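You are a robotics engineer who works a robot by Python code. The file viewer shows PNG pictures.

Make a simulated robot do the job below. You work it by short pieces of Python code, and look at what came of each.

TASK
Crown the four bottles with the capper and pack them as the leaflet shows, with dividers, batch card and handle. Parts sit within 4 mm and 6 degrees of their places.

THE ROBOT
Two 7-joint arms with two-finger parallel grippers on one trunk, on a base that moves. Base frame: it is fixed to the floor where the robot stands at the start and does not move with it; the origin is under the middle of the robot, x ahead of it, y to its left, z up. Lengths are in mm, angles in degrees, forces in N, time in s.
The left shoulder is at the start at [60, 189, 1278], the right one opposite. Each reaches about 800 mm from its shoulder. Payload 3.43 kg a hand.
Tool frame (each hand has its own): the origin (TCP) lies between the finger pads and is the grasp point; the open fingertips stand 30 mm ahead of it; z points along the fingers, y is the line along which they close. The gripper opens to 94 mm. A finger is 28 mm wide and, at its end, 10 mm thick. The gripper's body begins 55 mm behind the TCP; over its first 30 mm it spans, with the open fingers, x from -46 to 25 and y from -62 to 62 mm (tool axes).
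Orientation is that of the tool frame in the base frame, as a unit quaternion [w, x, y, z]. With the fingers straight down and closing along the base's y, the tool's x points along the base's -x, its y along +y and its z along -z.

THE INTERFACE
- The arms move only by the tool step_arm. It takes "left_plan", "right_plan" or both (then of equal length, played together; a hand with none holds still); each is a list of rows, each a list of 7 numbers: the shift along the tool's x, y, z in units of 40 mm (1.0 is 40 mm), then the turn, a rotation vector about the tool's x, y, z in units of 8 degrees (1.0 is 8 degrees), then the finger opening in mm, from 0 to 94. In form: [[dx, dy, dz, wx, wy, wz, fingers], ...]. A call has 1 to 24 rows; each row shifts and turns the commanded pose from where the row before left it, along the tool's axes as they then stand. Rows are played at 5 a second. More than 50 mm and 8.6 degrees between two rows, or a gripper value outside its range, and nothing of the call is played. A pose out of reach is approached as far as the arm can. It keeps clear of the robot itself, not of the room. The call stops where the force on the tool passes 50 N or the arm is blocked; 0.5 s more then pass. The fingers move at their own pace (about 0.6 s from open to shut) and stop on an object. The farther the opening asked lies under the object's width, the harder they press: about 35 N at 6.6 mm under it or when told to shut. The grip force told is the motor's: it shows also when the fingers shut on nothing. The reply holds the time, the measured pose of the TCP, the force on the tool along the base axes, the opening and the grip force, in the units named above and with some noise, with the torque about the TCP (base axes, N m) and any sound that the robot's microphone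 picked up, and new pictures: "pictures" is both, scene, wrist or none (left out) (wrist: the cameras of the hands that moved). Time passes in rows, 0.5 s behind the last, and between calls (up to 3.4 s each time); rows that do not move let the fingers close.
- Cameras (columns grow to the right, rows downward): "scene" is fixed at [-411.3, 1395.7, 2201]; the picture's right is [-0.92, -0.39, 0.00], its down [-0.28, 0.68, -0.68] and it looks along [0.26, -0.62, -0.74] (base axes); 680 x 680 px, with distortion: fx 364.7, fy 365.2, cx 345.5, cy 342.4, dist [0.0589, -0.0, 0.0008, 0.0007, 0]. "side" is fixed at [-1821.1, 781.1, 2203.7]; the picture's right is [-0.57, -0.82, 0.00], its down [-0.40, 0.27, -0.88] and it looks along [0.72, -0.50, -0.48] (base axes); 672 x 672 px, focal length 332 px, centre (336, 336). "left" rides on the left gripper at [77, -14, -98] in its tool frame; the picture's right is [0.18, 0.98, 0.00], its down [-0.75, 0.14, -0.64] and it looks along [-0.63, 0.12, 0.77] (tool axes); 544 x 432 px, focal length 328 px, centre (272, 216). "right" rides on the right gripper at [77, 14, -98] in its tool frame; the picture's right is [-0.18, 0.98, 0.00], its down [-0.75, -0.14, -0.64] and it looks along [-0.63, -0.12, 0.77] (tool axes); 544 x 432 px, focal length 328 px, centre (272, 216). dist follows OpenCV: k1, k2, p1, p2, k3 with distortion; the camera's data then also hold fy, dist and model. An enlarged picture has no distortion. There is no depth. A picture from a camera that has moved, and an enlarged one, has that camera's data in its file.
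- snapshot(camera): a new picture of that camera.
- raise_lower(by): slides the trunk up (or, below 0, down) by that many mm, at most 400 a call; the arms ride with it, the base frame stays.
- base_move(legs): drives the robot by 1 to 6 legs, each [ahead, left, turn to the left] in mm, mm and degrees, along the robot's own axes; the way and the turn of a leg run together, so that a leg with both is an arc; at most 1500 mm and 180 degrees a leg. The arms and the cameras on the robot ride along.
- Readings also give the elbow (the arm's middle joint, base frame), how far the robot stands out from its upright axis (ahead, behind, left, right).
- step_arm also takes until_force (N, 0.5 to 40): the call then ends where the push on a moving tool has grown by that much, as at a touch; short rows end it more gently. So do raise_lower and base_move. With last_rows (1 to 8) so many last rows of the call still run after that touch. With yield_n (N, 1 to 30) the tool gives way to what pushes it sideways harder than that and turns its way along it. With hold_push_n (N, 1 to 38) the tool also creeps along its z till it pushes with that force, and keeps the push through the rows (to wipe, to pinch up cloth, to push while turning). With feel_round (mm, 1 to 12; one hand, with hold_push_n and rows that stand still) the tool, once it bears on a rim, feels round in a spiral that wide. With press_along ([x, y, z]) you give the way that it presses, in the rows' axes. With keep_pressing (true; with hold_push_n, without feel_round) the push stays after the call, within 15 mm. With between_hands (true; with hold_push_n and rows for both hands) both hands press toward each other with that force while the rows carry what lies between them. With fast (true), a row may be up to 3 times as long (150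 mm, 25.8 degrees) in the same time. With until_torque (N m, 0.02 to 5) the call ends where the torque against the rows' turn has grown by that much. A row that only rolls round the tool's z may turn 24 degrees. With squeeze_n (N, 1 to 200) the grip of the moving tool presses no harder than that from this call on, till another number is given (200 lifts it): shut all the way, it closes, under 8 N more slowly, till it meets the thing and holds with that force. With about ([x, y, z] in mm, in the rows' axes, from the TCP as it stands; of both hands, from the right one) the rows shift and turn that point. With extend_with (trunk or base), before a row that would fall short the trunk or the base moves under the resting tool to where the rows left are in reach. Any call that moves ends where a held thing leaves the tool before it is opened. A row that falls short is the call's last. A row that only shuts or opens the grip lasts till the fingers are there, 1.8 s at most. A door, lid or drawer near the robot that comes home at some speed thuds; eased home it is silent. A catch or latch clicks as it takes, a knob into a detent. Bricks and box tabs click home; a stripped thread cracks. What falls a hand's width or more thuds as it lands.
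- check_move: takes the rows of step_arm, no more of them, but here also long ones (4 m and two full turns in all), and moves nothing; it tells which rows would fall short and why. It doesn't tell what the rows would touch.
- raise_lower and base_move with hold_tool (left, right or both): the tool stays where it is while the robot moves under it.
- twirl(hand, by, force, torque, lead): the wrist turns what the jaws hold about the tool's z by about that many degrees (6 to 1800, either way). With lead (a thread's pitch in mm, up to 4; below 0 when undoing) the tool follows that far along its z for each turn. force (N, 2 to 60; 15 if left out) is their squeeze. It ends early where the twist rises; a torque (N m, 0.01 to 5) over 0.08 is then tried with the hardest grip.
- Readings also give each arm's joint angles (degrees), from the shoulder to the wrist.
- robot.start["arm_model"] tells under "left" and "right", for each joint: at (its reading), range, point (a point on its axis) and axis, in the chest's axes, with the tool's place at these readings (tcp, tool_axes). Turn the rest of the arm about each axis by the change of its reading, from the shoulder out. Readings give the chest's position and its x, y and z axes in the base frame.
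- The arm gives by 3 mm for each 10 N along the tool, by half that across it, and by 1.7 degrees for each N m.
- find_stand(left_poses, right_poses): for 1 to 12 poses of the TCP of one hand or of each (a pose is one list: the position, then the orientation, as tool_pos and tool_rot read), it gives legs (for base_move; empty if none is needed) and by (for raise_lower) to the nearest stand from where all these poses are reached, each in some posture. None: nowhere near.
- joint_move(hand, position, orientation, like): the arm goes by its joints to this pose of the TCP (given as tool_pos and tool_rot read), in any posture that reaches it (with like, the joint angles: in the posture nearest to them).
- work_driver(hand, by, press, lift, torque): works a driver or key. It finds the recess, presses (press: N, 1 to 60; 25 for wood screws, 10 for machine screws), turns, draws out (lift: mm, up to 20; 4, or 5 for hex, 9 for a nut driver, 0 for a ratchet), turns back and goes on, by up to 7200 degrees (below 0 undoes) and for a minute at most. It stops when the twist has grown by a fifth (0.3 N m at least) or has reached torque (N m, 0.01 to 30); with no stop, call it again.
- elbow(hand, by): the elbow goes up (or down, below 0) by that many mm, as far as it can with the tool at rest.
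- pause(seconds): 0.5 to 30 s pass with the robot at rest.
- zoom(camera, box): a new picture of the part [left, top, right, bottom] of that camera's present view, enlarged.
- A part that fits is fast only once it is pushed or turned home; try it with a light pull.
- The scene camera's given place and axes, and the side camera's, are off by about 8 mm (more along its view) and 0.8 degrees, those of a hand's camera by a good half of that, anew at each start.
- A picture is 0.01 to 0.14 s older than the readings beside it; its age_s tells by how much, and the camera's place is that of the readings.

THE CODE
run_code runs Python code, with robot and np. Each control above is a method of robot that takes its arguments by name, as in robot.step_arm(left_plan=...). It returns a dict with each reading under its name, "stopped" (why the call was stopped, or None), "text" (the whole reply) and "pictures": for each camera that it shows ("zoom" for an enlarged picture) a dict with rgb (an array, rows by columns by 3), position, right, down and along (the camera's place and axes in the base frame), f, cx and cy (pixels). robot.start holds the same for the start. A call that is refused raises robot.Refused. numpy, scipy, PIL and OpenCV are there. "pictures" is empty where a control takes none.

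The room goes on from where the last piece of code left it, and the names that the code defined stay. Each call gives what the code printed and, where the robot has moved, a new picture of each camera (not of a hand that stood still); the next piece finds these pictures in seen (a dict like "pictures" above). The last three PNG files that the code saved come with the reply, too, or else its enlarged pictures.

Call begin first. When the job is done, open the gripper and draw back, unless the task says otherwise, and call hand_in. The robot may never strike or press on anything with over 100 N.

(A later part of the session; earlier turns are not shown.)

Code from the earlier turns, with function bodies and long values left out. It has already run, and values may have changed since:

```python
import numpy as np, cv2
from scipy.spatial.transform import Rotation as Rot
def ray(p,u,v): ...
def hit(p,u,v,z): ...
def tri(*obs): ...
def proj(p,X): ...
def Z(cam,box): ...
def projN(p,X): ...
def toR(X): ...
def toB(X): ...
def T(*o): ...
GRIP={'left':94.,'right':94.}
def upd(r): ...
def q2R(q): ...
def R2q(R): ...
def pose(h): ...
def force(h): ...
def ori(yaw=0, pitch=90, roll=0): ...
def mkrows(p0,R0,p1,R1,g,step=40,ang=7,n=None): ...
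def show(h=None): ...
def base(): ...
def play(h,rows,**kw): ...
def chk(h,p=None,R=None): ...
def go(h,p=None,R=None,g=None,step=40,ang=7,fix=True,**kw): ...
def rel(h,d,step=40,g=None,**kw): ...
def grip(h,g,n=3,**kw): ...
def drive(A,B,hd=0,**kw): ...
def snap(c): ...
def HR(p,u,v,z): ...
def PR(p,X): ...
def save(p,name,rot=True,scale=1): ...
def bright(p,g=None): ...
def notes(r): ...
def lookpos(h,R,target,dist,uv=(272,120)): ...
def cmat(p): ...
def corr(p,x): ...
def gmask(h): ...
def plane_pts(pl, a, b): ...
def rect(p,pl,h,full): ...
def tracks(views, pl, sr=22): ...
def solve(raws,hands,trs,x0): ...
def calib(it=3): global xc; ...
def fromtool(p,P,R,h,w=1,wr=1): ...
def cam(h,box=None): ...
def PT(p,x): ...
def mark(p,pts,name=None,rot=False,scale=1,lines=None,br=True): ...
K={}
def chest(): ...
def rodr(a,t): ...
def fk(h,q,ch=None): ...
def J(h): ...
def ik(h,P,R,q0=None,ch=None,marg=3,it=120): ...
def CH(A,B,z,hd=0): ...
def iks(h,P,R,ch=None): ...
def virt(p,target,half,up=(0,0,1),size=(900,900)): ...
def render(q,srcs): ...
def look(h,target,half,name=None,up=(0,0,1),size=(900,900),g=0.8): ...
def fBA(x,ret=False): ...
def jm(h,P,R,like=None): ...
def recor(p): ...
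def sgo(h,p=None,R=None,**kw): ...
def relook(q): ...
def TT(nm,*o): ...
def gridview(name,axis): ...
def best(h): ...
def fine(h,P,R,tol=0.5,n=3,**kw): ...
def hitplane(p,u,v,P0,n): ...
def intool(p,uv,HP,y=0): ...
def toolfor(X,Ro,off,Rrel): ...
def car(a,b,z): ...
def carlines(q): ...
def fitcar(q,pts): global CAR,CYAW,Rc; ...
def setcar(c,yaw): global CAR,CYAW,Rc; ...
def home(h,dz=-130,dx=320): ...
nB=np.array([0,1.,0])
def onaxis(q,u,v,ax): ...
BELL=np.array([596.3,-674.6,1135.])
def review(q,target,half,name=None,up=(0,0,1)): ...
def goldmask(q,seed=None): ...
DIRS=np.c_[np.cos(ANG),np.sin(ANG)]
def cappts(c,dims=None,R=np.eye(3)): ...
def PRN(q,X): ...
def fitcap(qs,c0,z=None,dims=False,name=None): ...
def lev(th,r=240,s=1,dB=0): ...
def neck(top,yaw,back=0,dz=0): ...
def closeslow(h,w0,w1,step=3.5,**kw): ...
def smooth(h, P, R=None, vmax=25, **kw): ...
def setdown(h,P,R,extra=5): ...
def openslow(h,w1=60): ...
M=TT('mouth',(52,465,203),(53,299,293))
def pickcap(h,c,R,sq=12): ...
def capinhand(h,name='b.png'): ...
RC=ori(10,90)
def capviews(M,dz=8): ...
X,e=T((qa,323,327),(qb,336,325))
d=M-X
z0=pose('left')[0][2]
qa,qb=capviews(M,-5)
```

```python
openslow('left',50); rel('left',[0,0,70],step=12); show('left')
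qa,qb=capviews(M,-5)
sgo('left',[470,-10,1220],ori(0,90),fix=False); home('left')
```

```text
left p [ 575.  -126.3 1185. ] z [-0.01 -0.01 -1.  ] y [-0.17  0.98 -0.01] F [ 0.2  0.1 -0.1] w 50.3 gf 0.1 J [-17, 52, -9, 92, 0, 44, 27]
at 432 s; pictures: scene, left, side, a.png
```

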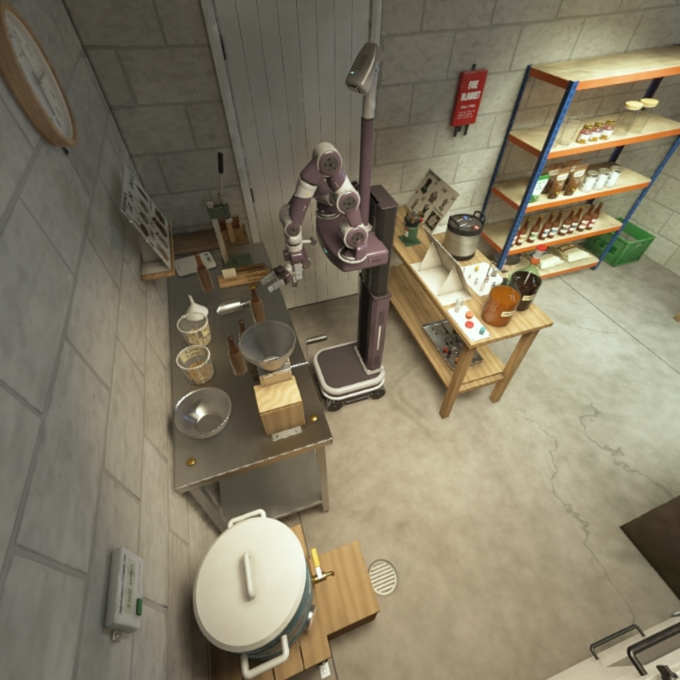

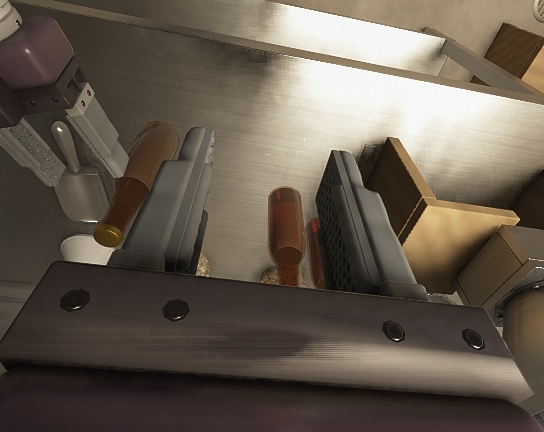

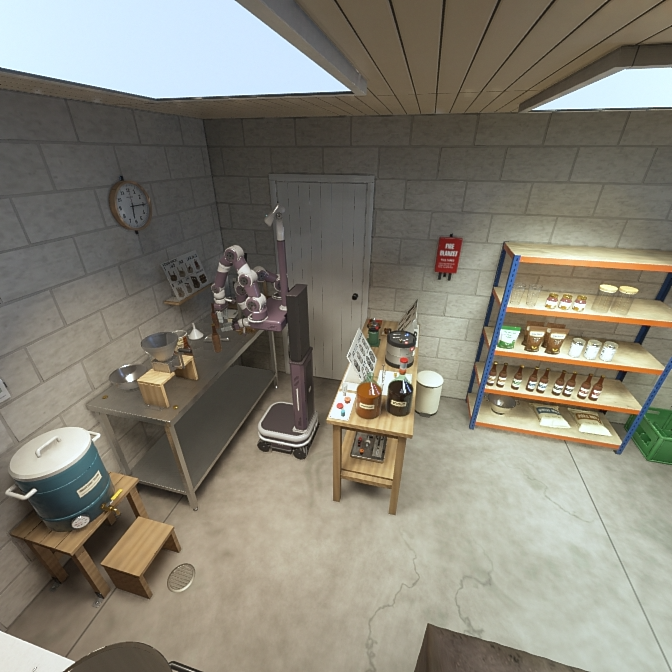

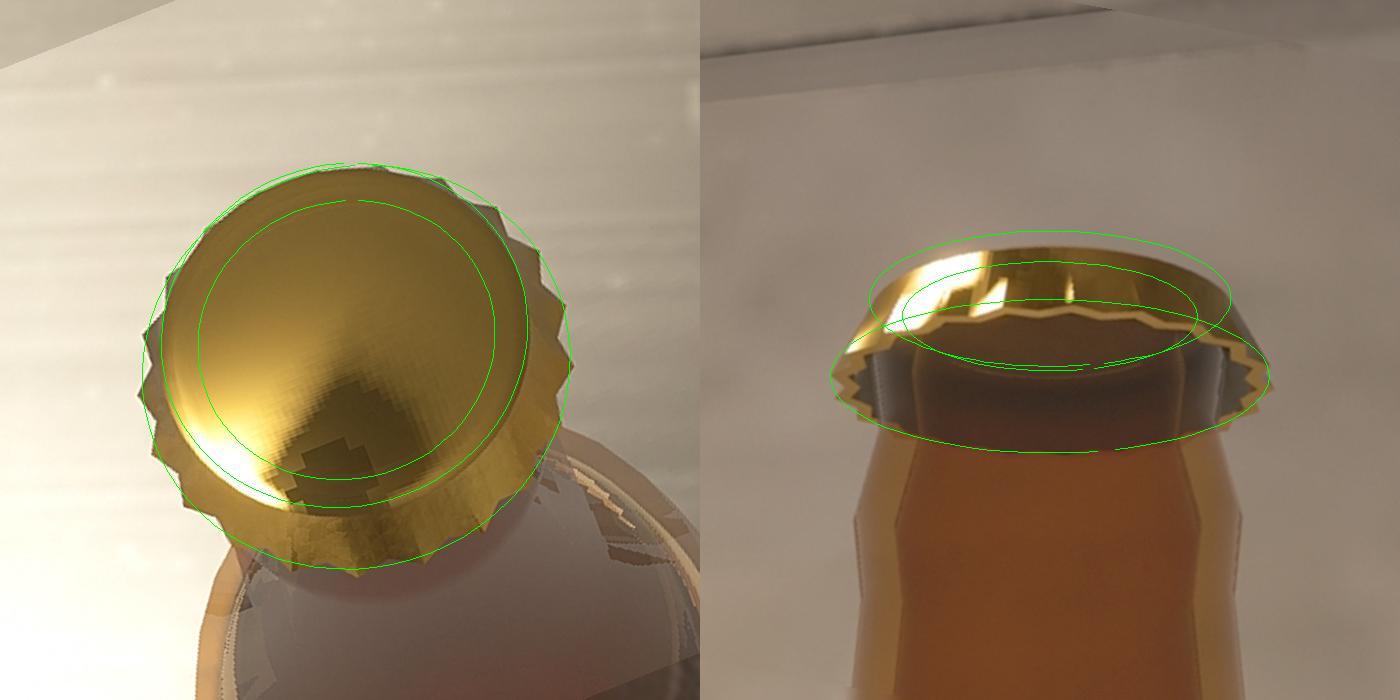

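```python
def grabneck(top,yaw):
    P,R=neck(top,yaw); sgo('right',P,R,step=20,until_force=3); fine('right',P,R,n=1,tol=0.8)
    closeslow('right',min(GRIP['right'],48),24); show('right'); p,r_=best('right'); off=r_.T@(np.array(top)-p); print('top in tool',off); return off,r_
OFF,RG=grabneck(M,18)
smooth('right',pose('right')[0]+[0,0,110],vmax=15); show('right')
r=upd(robot.base_move(legs=[[-100,0,0]])); notes(r); base(); show('right')
drive(-40,-700,0); show('right')
K[54]=look('right',pose('right')[0]+[0,0,15],45,'a.png')
```

```text
fine err [-0.7 -0.2 -0.9] 0.49
right p [ 566.2 -129.4 1064. ] z [ 0.93  0.3  -0.21] y [-0.3   0.95  0.  ] F [ 0.6 -0.5  0.6] w 29.7 gf 34.9 J [-34, 62, 41, 81, 15, -82, 1]
top in tool [-27.33   0.35   5.68]
right p [ 565.5 -131.1 1175. ] z [ 0.93  0.3  -0.2 ] y [-0.3   0.95  0.01] F [-0.5  0.2 -4.5] w 29.7 gf 34.2 J [-34, 39, 42, 98, 15, -77, 0]
base [ -41.7  -162.28] -0.7999999999999972 chest z 1373.9 trunk [-945.0, 45.0] t 443.2
right p [ 462.5 -128.9 1175. ] z [ 0.93  0.3  -0.2 ] y [-0.31  0.95  0.01] F [-0.1  1.1 -4.4] w 29.7 gf 34.5 J [-34, 39, 42, 98, 15, -77, 0]
base [ -39.36 -698.74] 0.6000000000000014 chest z 1372.4 trunk [-945.0, 45.0] t 446.8
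right p [ 465.8 -653.9 1173.4] z [ 0.93  0.31 -0.21] y [-0.32  0.95  0.01] F [-0.6  0.5 -4.6] w 29.7 gf 35.3 J [-34, 39, 42, 98, 15, -77, 0]
at 447 s; pictures: scene, right, left, side, a.png
```

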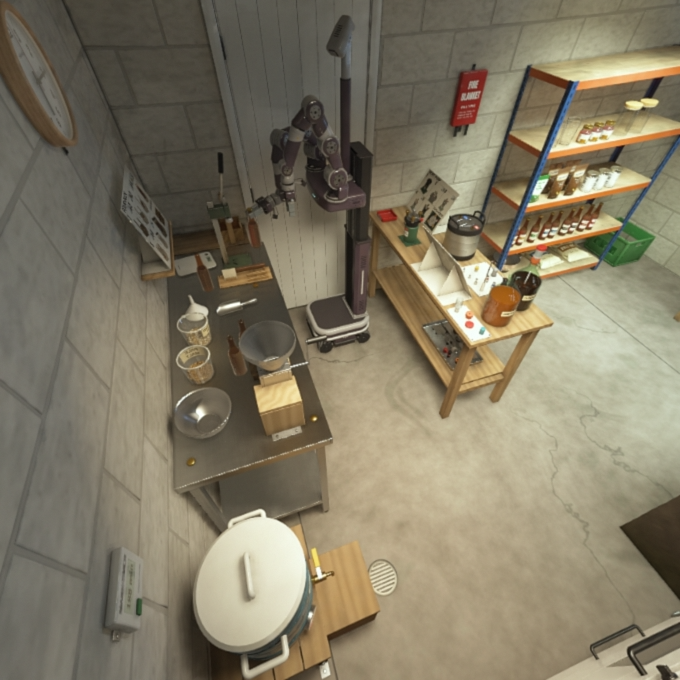

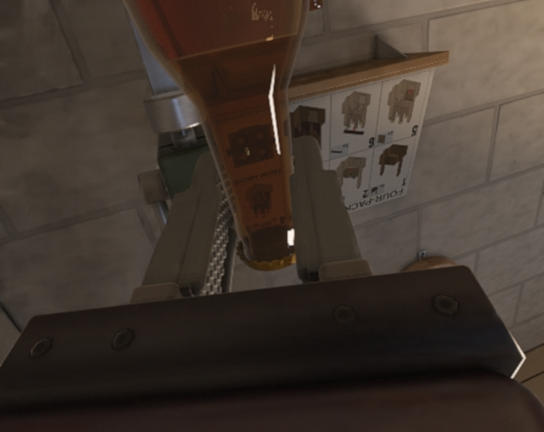

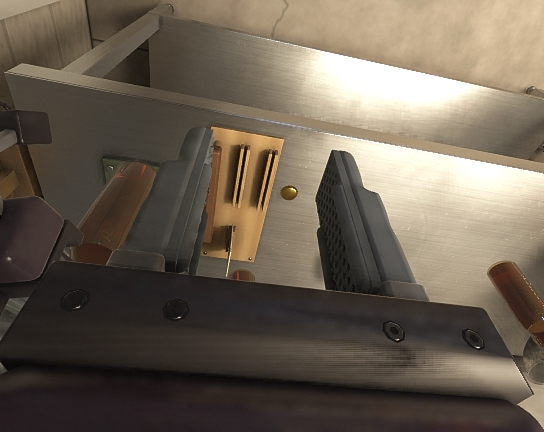

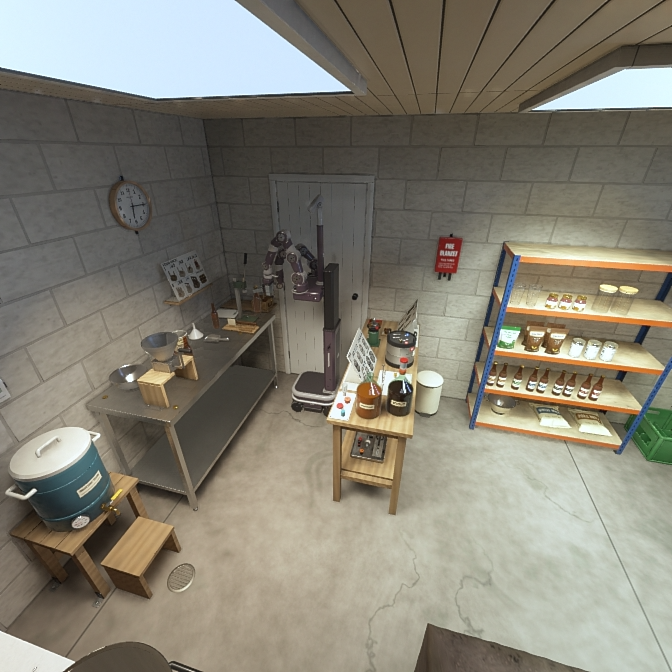

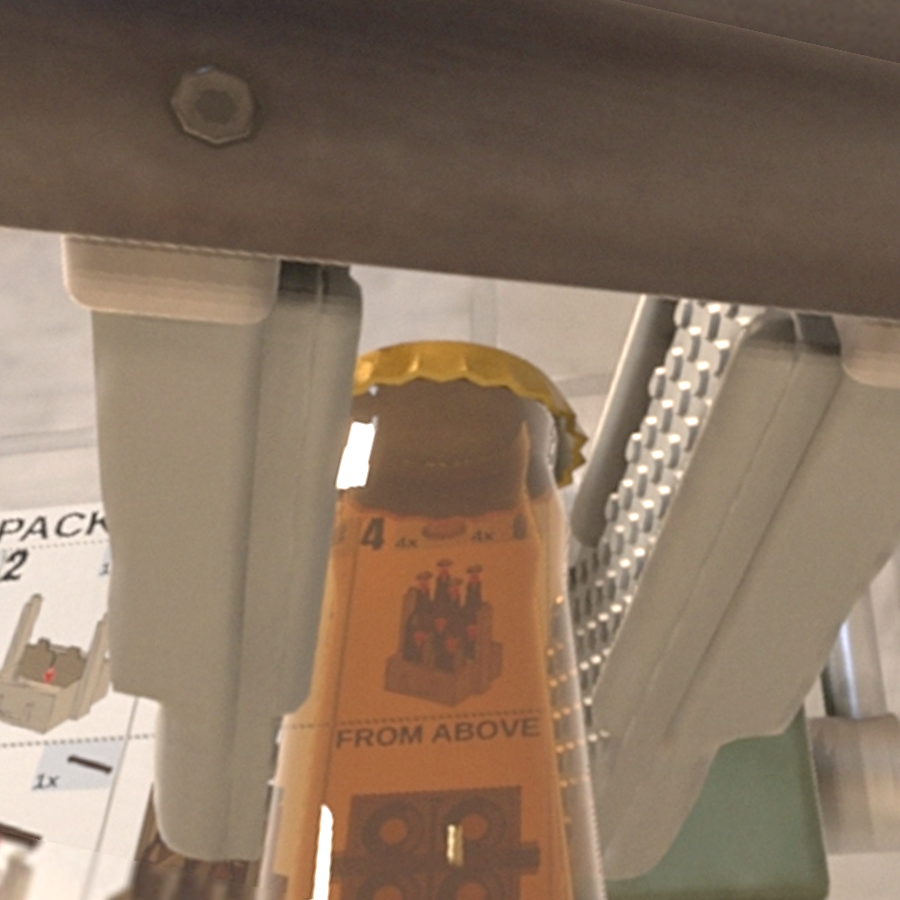

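```python
def held(top,yaw):
    # tool pose that puts the held bottle's top at this place
    y0=np.degrees(np.arctan2(RG[1,2],RG[0,2])); R=Rot.from_euler('z',yaw-y0,degrees=True).as_matrix()@RG
    return np.array(top,float)-R@OFF,R
smooth('right',*held([480,-675,1112],18),vmax=15)
sgo('left',[480,-450,1120],ori(-75,62),g=94); show()
def bottlelines(q,top):
    o=toR(q['position']); d=np.array(top)-o; s=np.array([-d[1],d[0],0]); s/=np.linalg.norm(s)
    prof=[(12.6,-2),(13.8,-16),(13.5,-25),(16.9,-67),(30,-103),(30,-225)]
    return [[PR(q,np.array(top)+k*r*s+[0,0,z]) for r,z in prof] for k in (-1,1)]
p,r_=best('right'); top=p+r_@OFF; print(top)
K[55]=look('left',top+[40,0,-90],160); mark(K[55],[],'a.png',lines=bottlelines(K[55],top),br=False);
```

```text
left p [ 480.1 -449.4 1119.3] z [ 0.12 -0.46 -0.88] y [ 0.97  0.26 -0.  ] F [ 0.3 -0.3  0.2] w 93.7 gf 0.1 J [19, 52, 11, 84, 43, 44, -129]
right p [ 469.8 -678.3 1086.7] z [ 0.93  0.31 -0.21] y [-0.32  0.95 -0.  ] F [-0.   0.8 -4.5] w 29.7 gf 34.9 J [-30, 55, 44, 85, 12, -83, 1]
[ 480.38 -674.79 1111.94]
at 453 s; pictures: scene, right, left, side, a.png
```

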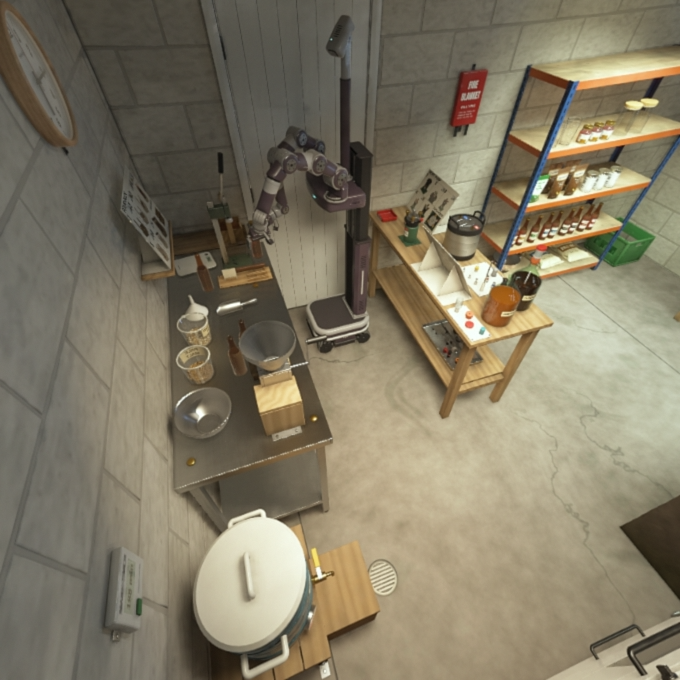

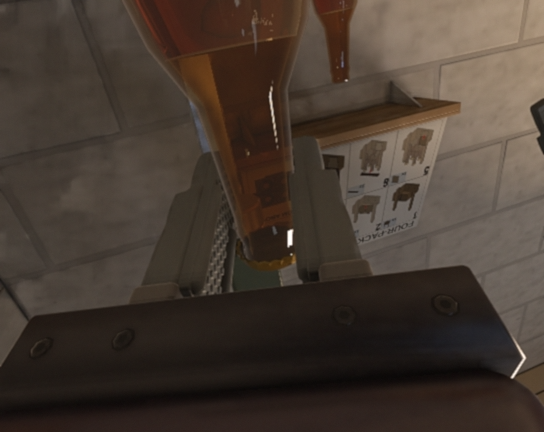

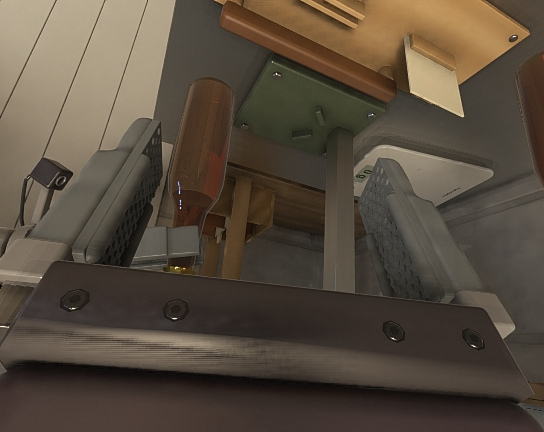

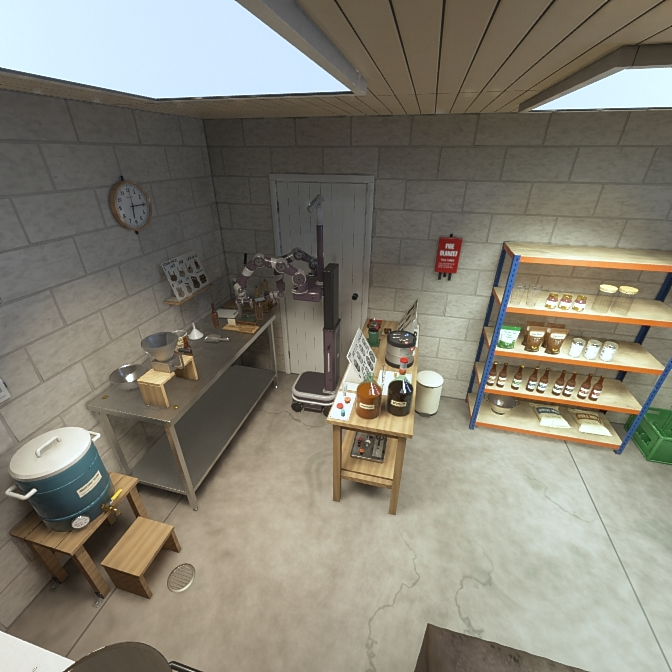

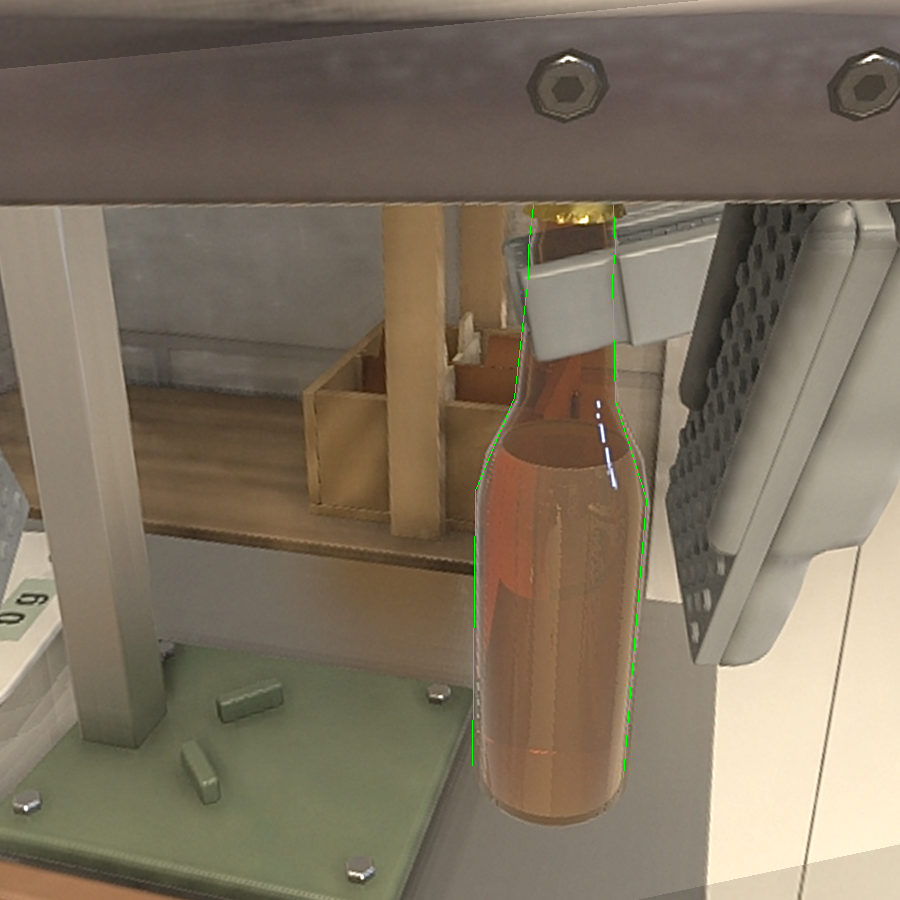

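```python
sgo('left',[510,-450,1150],ori(-72,52))
smooth('right',*held([560,-674.6,1109],18),vmax=15)
P,R=held([BELL[0],BELL[1],1107],18); r=sgo('right',P,R,step=6,until_force=3); fine('right',P,R,n=1,tol=0.7); show('right')
r=rel('right',[0,0,-10],step=1.5,until_force=4); p,r_=best('right'); top=p+r_@OFF; print(top); show('right')
K[56]=look('left',[596,-675,1010],170); mark(K[56],[],'a.png',lines=bottlelines(K[56],[BELL[0],BELL[1],top[2]]),br=False);
```

```text
fine err [0.4 0.5 1.3] 0.4
right p [ 586.4 -677.9 1080.4] z [ 0.93  0.3  -0.22] y [-0.31  0.95 -0.  ] F [-0.7  0.9 -5.5] w 29.7 gf 34.8 J [-21, 66, 32, 68, 4, -64, -1]
  >> stopped in row 7 (right hand): the force on the tool changed by as much as was asked; the commanded pose now lies on the row's line, as far along as the tool got | stopped in row 7 (right hand): the force on the tool changed by as much as was asked; the commanded pose now lies on the row's line, as far along as the tool got
[ 596.84 -675.65 1100.9 ]
right p [ 586.4 -679.4 1076.3] z [ 0.93  0.31 -0.21] y [-0.31  0.95 -0.  ] F [-0.6  0.7 -2.4] w 29.7 gf 34.2 J [-21, 67, 32, 67, 4, -64, -1]
at 462 s; pictures: scene, right, left, side, a.png
```

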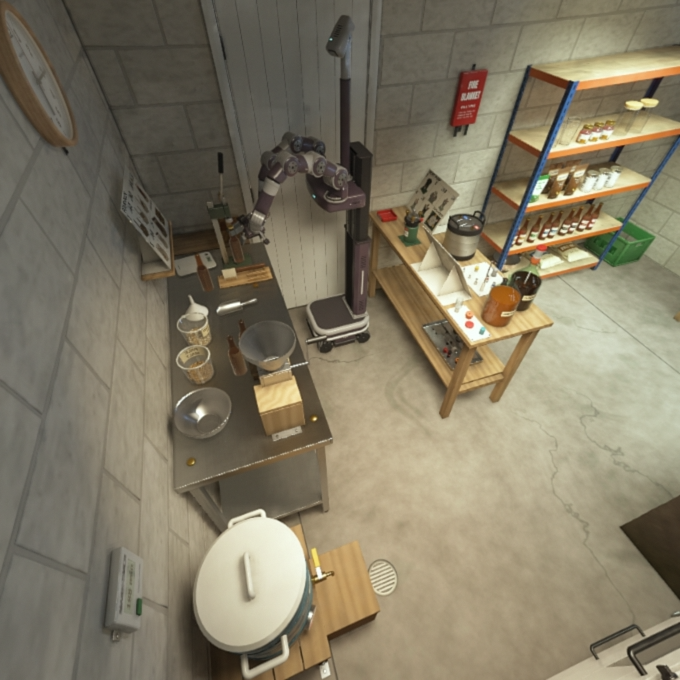

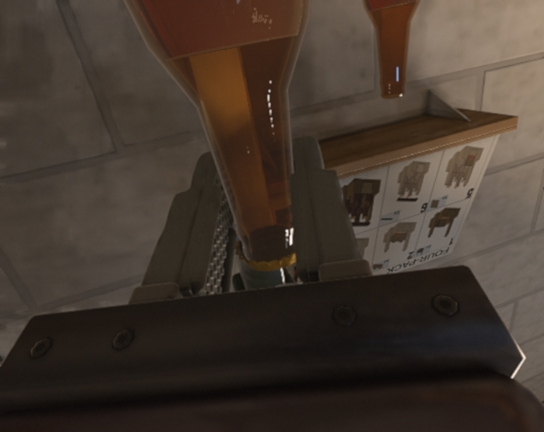

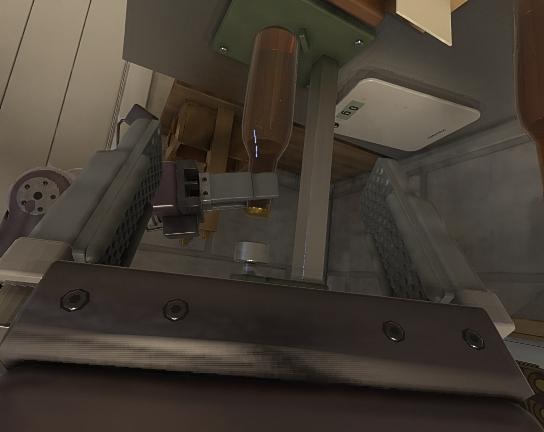

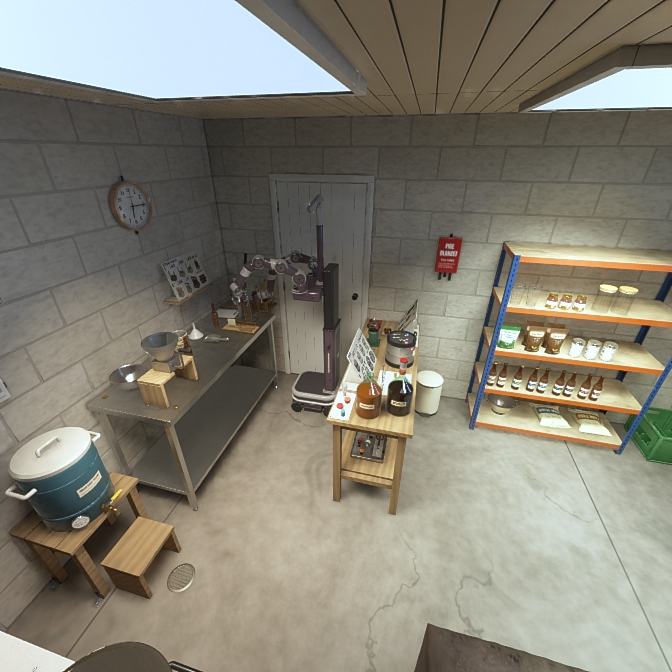

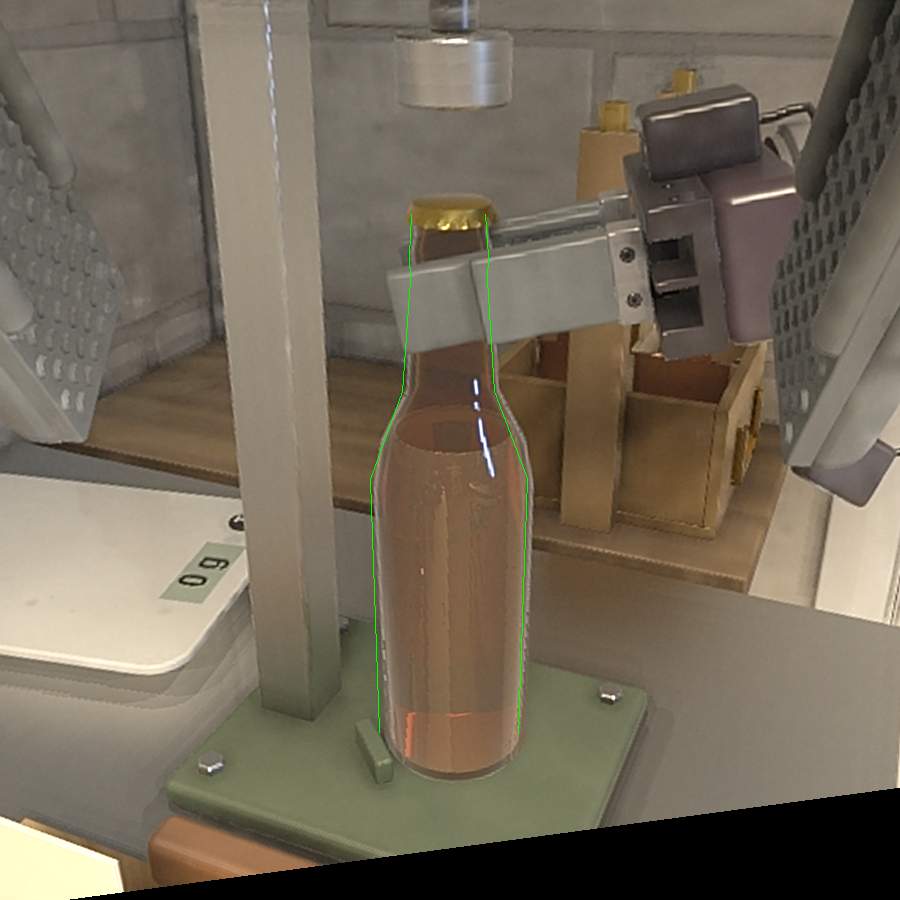

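```python
openslow('right'); p,R=pose('right'); smooth('right',p-90*np.array([np.cos(np.radians(18)),np.sin(np.radians(18)),0]),R)
def bellviews(name='a.png'):
    c=np.array([BELL[0],BELL[1],1120.]); qs=[look(h,c,45,size=(700,700)) for h in ('left','right')]
    save(np.hstack([mark(q,[],lines=[[PR(q,c+[0,0,z]) for z in (-45,45)]],br=False) for q in qs]),name,False); return qs
qs=bellviews()
```

```text
at 465 s; pictures: scene, right, side, a.png
```

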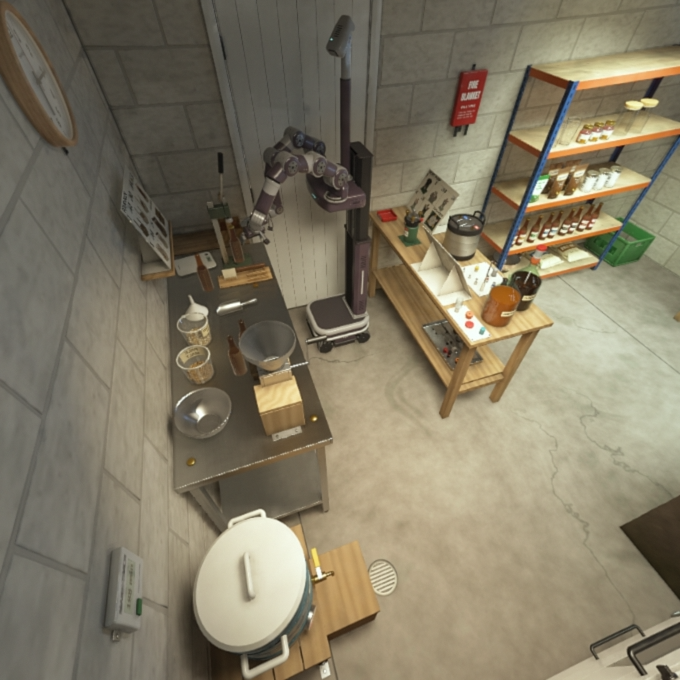

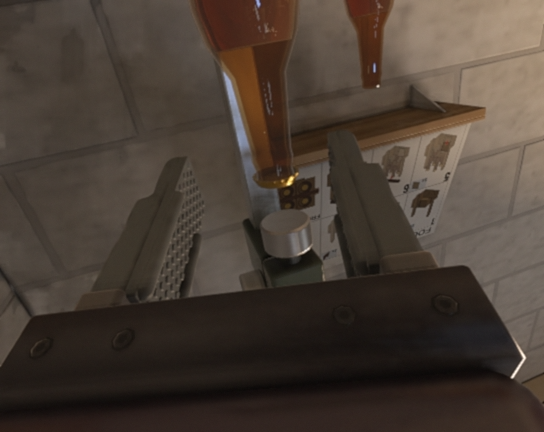

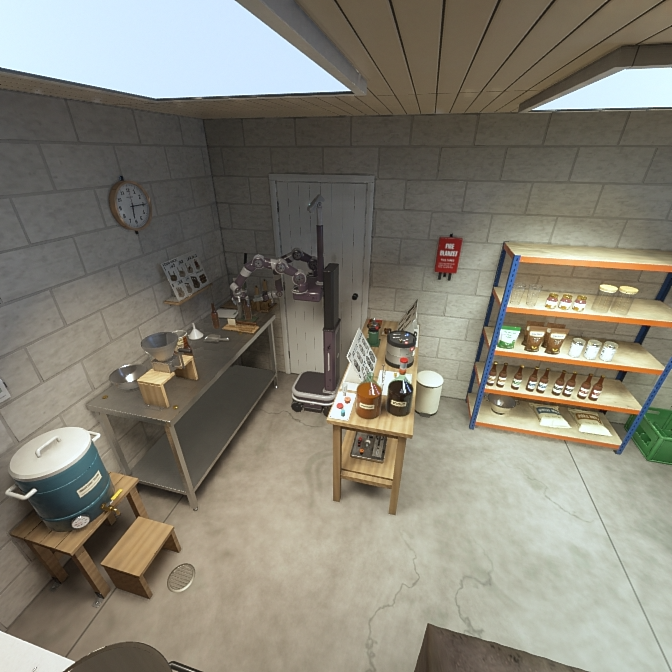

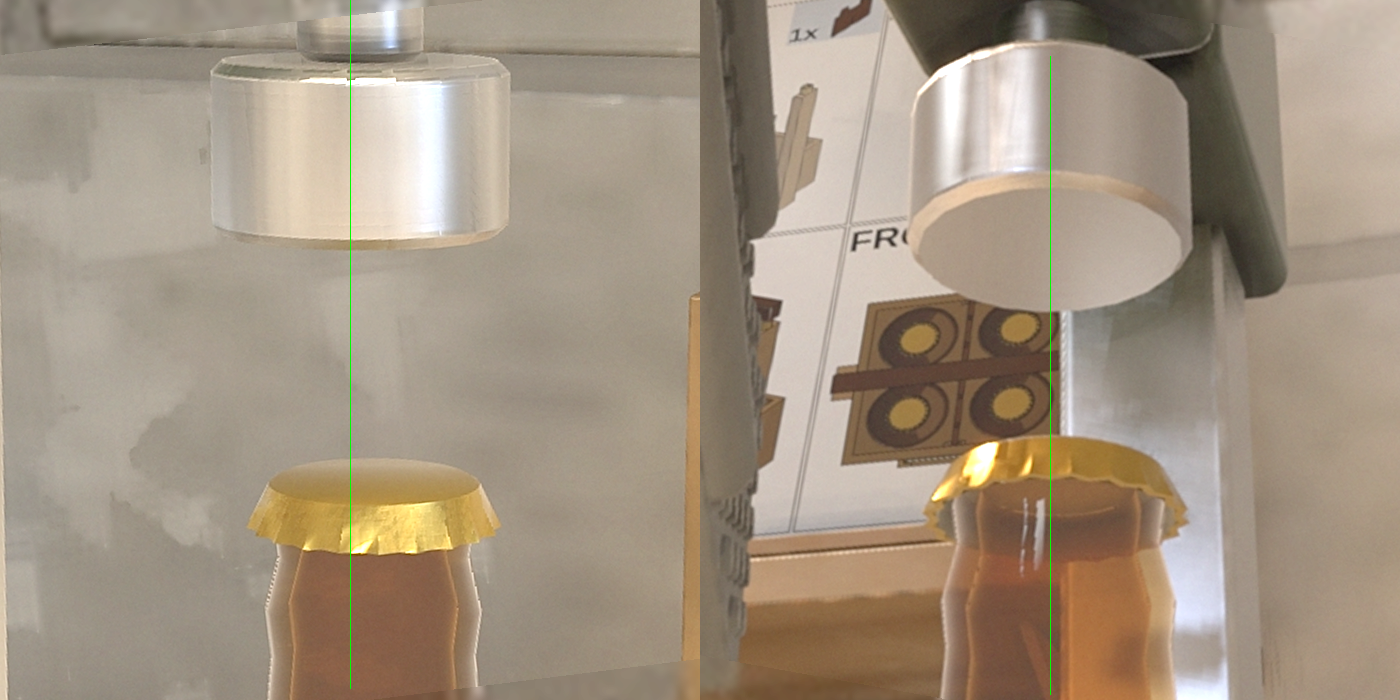

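```python
def off2(qs,du):
    A_=np.array([toR(q['right'])[:2] for q in qs]); b=[d*np.linalg.norm(toR(q['position'])-[BELL[0],BELL[1],1110])/q['f'] for q,d in zip(qs,du)]
    return np.linalg.solve(A_,b)
eb=off2(qs,[10,1]); ec=off2(qs,[24,7]); print('bell',eb,'cap',ec)
topc=np.array([BELL[0]+ec[0],BELL[1]+ec[1],1101.3]); BELL[:2]+=eb*0.5
OFF,RG=grabneck(topc,18)
d=eb-ec
rel('right',[0,0,3.5],step=2); rel('right',[d[0],d[1],0]); show('right'); r=rel('right',[0,0,-7],step=1.2,until_force=4); show('right')
openslow('right'); p,R=pose('right'); smooth('right',p-90*np.array([np.cos(np.radians(18)),np.sin(np.radians(18)),0]),R)
qs=bellviews()
```

```text
bell [-1.22 -0.43] cap [-2.7  -1.58]
fine err [-0.5 -0.4 -0.7] 0.19
right p [ 583.5 -678.8 1075.7] z [ 0.93  0.31 -0.2 ] y [-0.31  0.95  0.  ] F [-0.2  1.  -0.4] w 29.8 gf 34.0 J [-21, 67, 33, 66, 4, -65, -1]
top in tool [-27.31  -0.1    5.77]
right p [ 584.3 -677.1 1077.3] z [ 0.93  0.3  -0.21] y [-0.31  0.95  0.  ] F [-0.5  0.  -5.2] w 29.8 gf 34.1 J [-22, 67, 33, 66, 4, -64, -1]
  >> stopped in row 6 (right hand): the force on the tool changed by as much as was asked; the commanded pose now lies on the row's line, as far along as the tool got | stopped in row 6 (right hand): the force on the tool changed by as much as was asked; the commanded pose now lies on the row's line, as far along as the tool got
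right p [ 583.9 -676.4 1075.3] z [ 0.93  0.31 -0.2 ] y [-0.31  0.95  0.  ] F [ 0.5 -0.5  0. ] w 29.7 gf 34.3 J [-22, 67, 33, 66, 4, -65, -1]
at 479 s; pictures: scene, right, side, a.png
```

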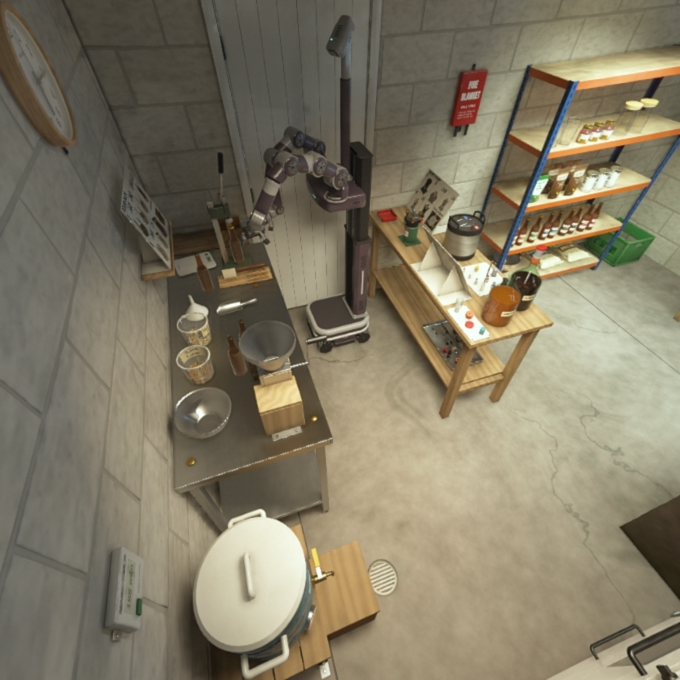

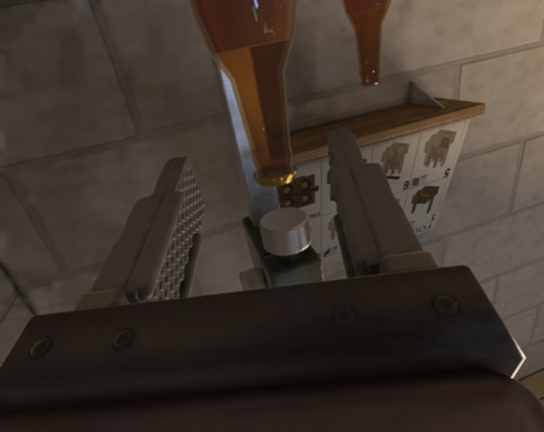

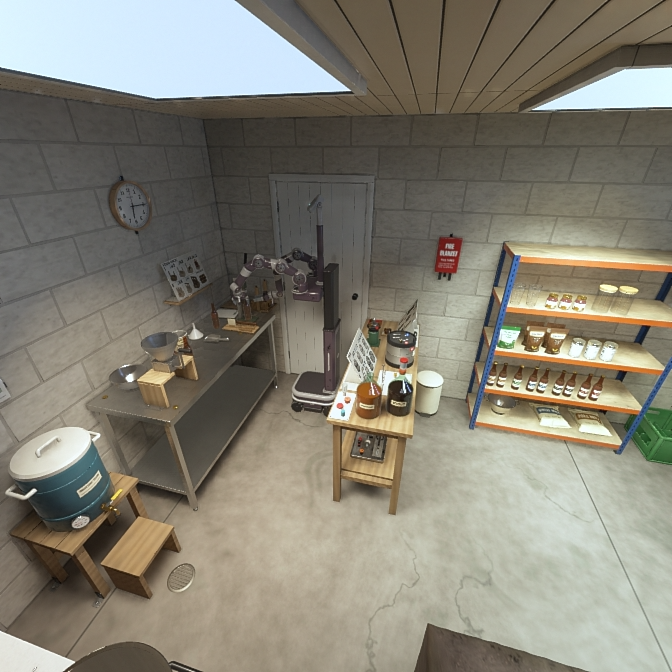

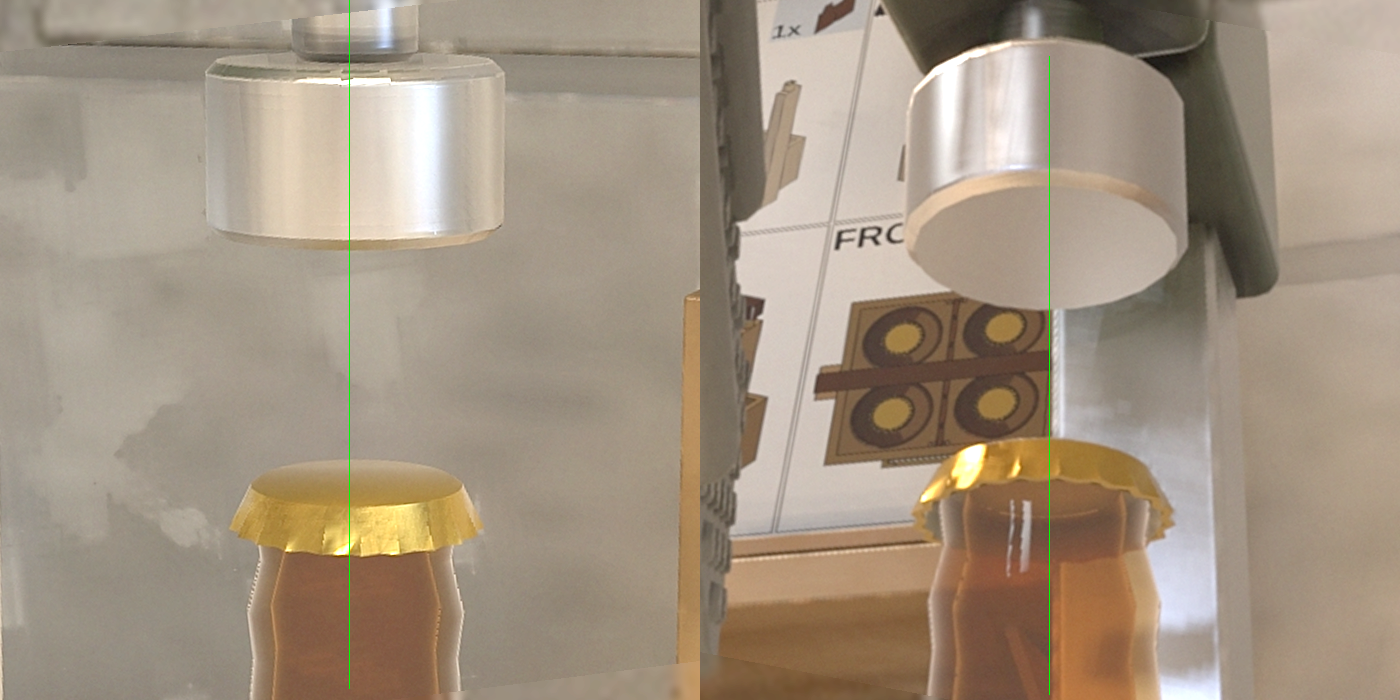

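```python
sgo('right',[450,-780,1200],ori(25,10),fix=False)
drive(10,-700,0,hold_tool='left')
sgo('right',[490,-810,1330],ori(60,5),fix=False); show('right')
sgo('right',*lev(12.3,245,-1,-85),g=60); show()
K[57]=look('right',lev(12.3,225,-1)[0],75,'a.png')
mark(K[57],[PR(K[57],lev(12.3,r,-1)[0]) for r in (150,186,245,277)],'a.png',br=False);
```

```text
base [  15.12 -701.9 ] 0.29999999999999716 chest z 1373.1 trunk [-945.0, 45.0] t 482.2
right p [ 489.  -808.3 1332.6] z [ 0.5   0.86 -0.09] y [-0.87  0.5  -0.  ] F [ 0.2 -0.1 -0.6] w 60.0 gf 0.1 J [18, 18, 34, 106, -80, -81, 20]
left p [ 509.4 -450.5 1150.5] z [ 0.19 -0.58 -0.79] y [ 0.95  0.31 -0.  ] F [ 1.4 -0.5  0.5] w 93.7 gf 0.1 J [24, 46, 14, 89, 53, 50, -139]
right p [ 565.  -794.8 1437.6] z [0. 1. 0.] y [-0.98  0.   -0.21] F [ 0.   0.5 -0.5] w 60.0 gf 0.0 J [13, 41, 14, 68, -97, -101, 44]
at 486 s; pictures: scene, right, side, a.png
```

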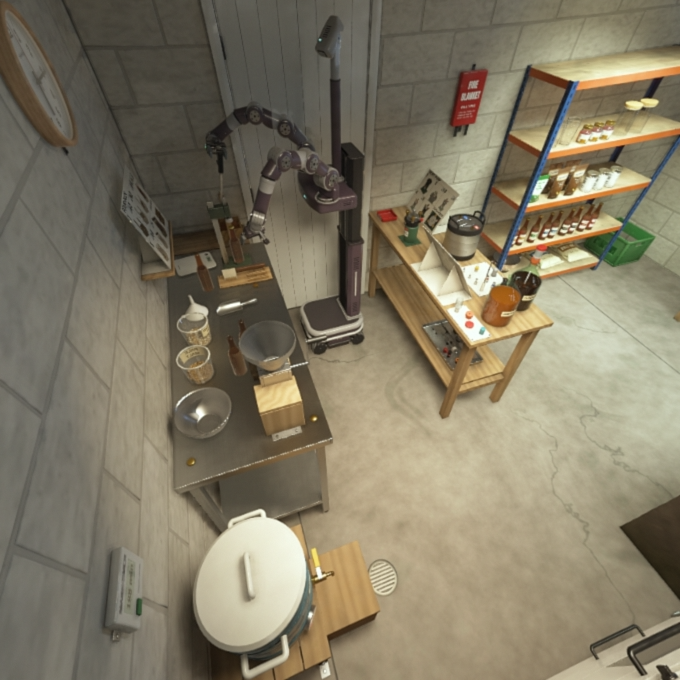

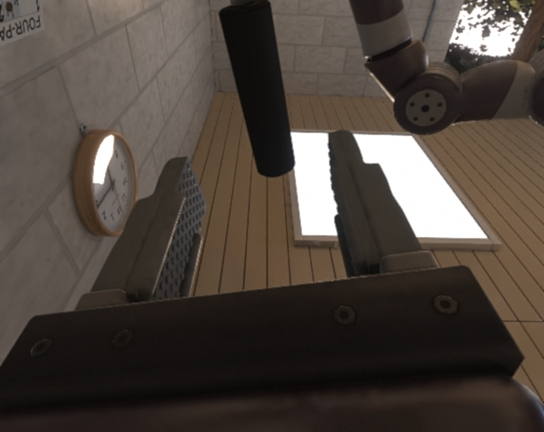

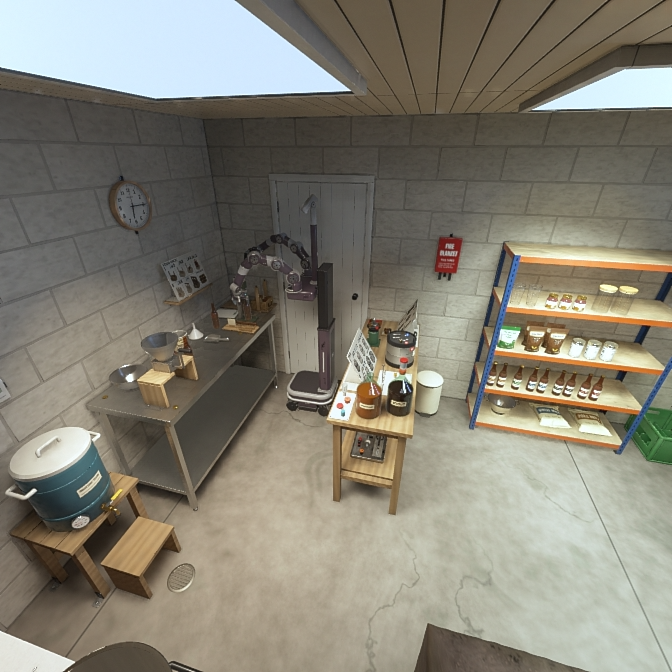

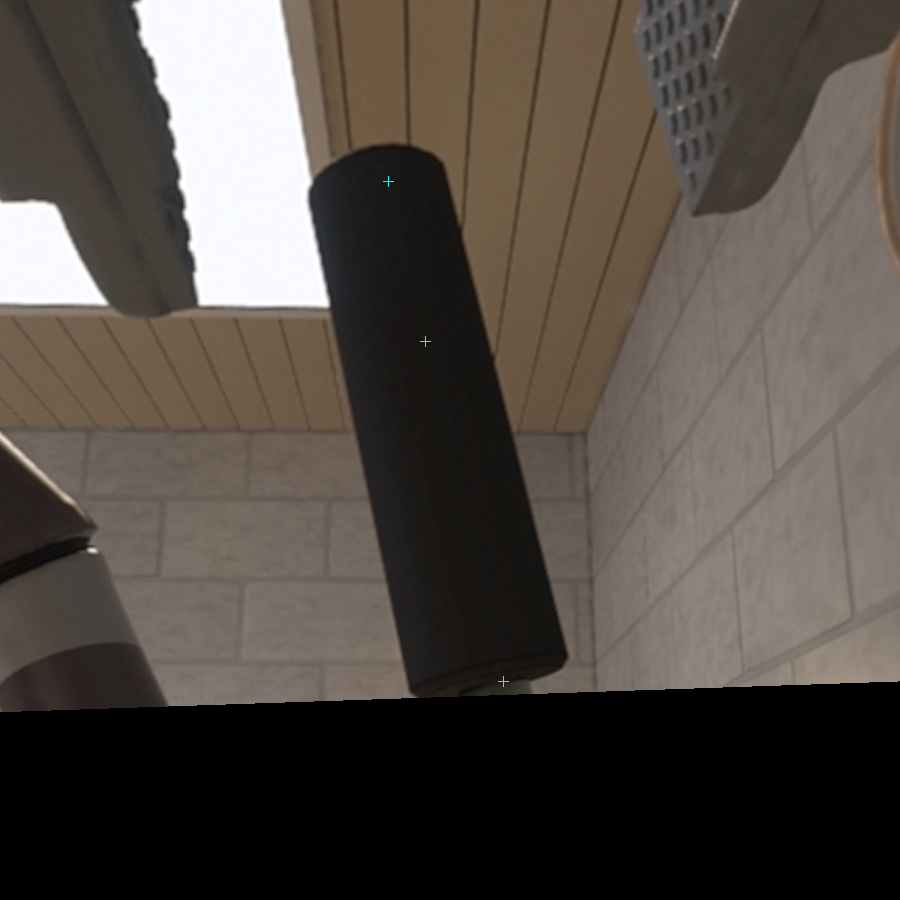

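```python
a=TT('hb',(57,490,677),(38,415,346),(37,482,338)); b=TT('ht',(57,378,183),(38,447,92))
th0=np.degrees(np.arctan2(a[0]-b[0],b[2]-a[2])); print(th0)
for k,uv in [(36,(452,3)),(36,(516,400)),(37,(541,725)),(38,(370,710))]: print(k,hitplane(K[k],*uv,a,nB))
print(hitplane(K[36],541,452,a+[0,-9,0],nB),hitplane(K[37],556,755,a+[0,-9,0],nB),hitplane(K[36],541,452,a+[0,-7,0],nB),hitplane(K[37],556,755,a+[0,-7,0],nB))
def arcrows(t0,t1,r,dB,g,step=5):
    n=int(np.ceil(abs(t1-t0)/step)); ts=np.linspace(t0,t1,n+1); rows=[]
    for x,y in zip(ts[:-1],ts[1:]): rows+=mkrows(*lev(x,r,-1,dB),*lev(y,r,-1,dB),g,n=1)
    return rows
p,R=pose('right')
print(robot.check_move(right_plan=mkrows(p,R,*lev(12.3,250,-1,-8),60,n=1)+arcrows(12.3,125,250,-8,60,step=6))['text'])
```

```text
hb [ 576.4 -709.  1380.6] [1.1 1.6 1.6]
ht [ 556.3 -707.9 1468.6] [0.4 0.4]
12.857732257804654
36 [ 592.95 -709.02 1304.27]
36 [ 613.41 -709.02 1212.14]
37 [ 611.78 -709.02 1213.76]
38 [ 610.88 -709.02 1221.65]
[ 613.48 -718.02 1200.89] [ 612.45 -718.02 1203.42] [ 615.41 -716.02 1200.13] [ 614.4  -716.02 1201.95]
every row is in reach
at 486 s; pictures: scene, side
```

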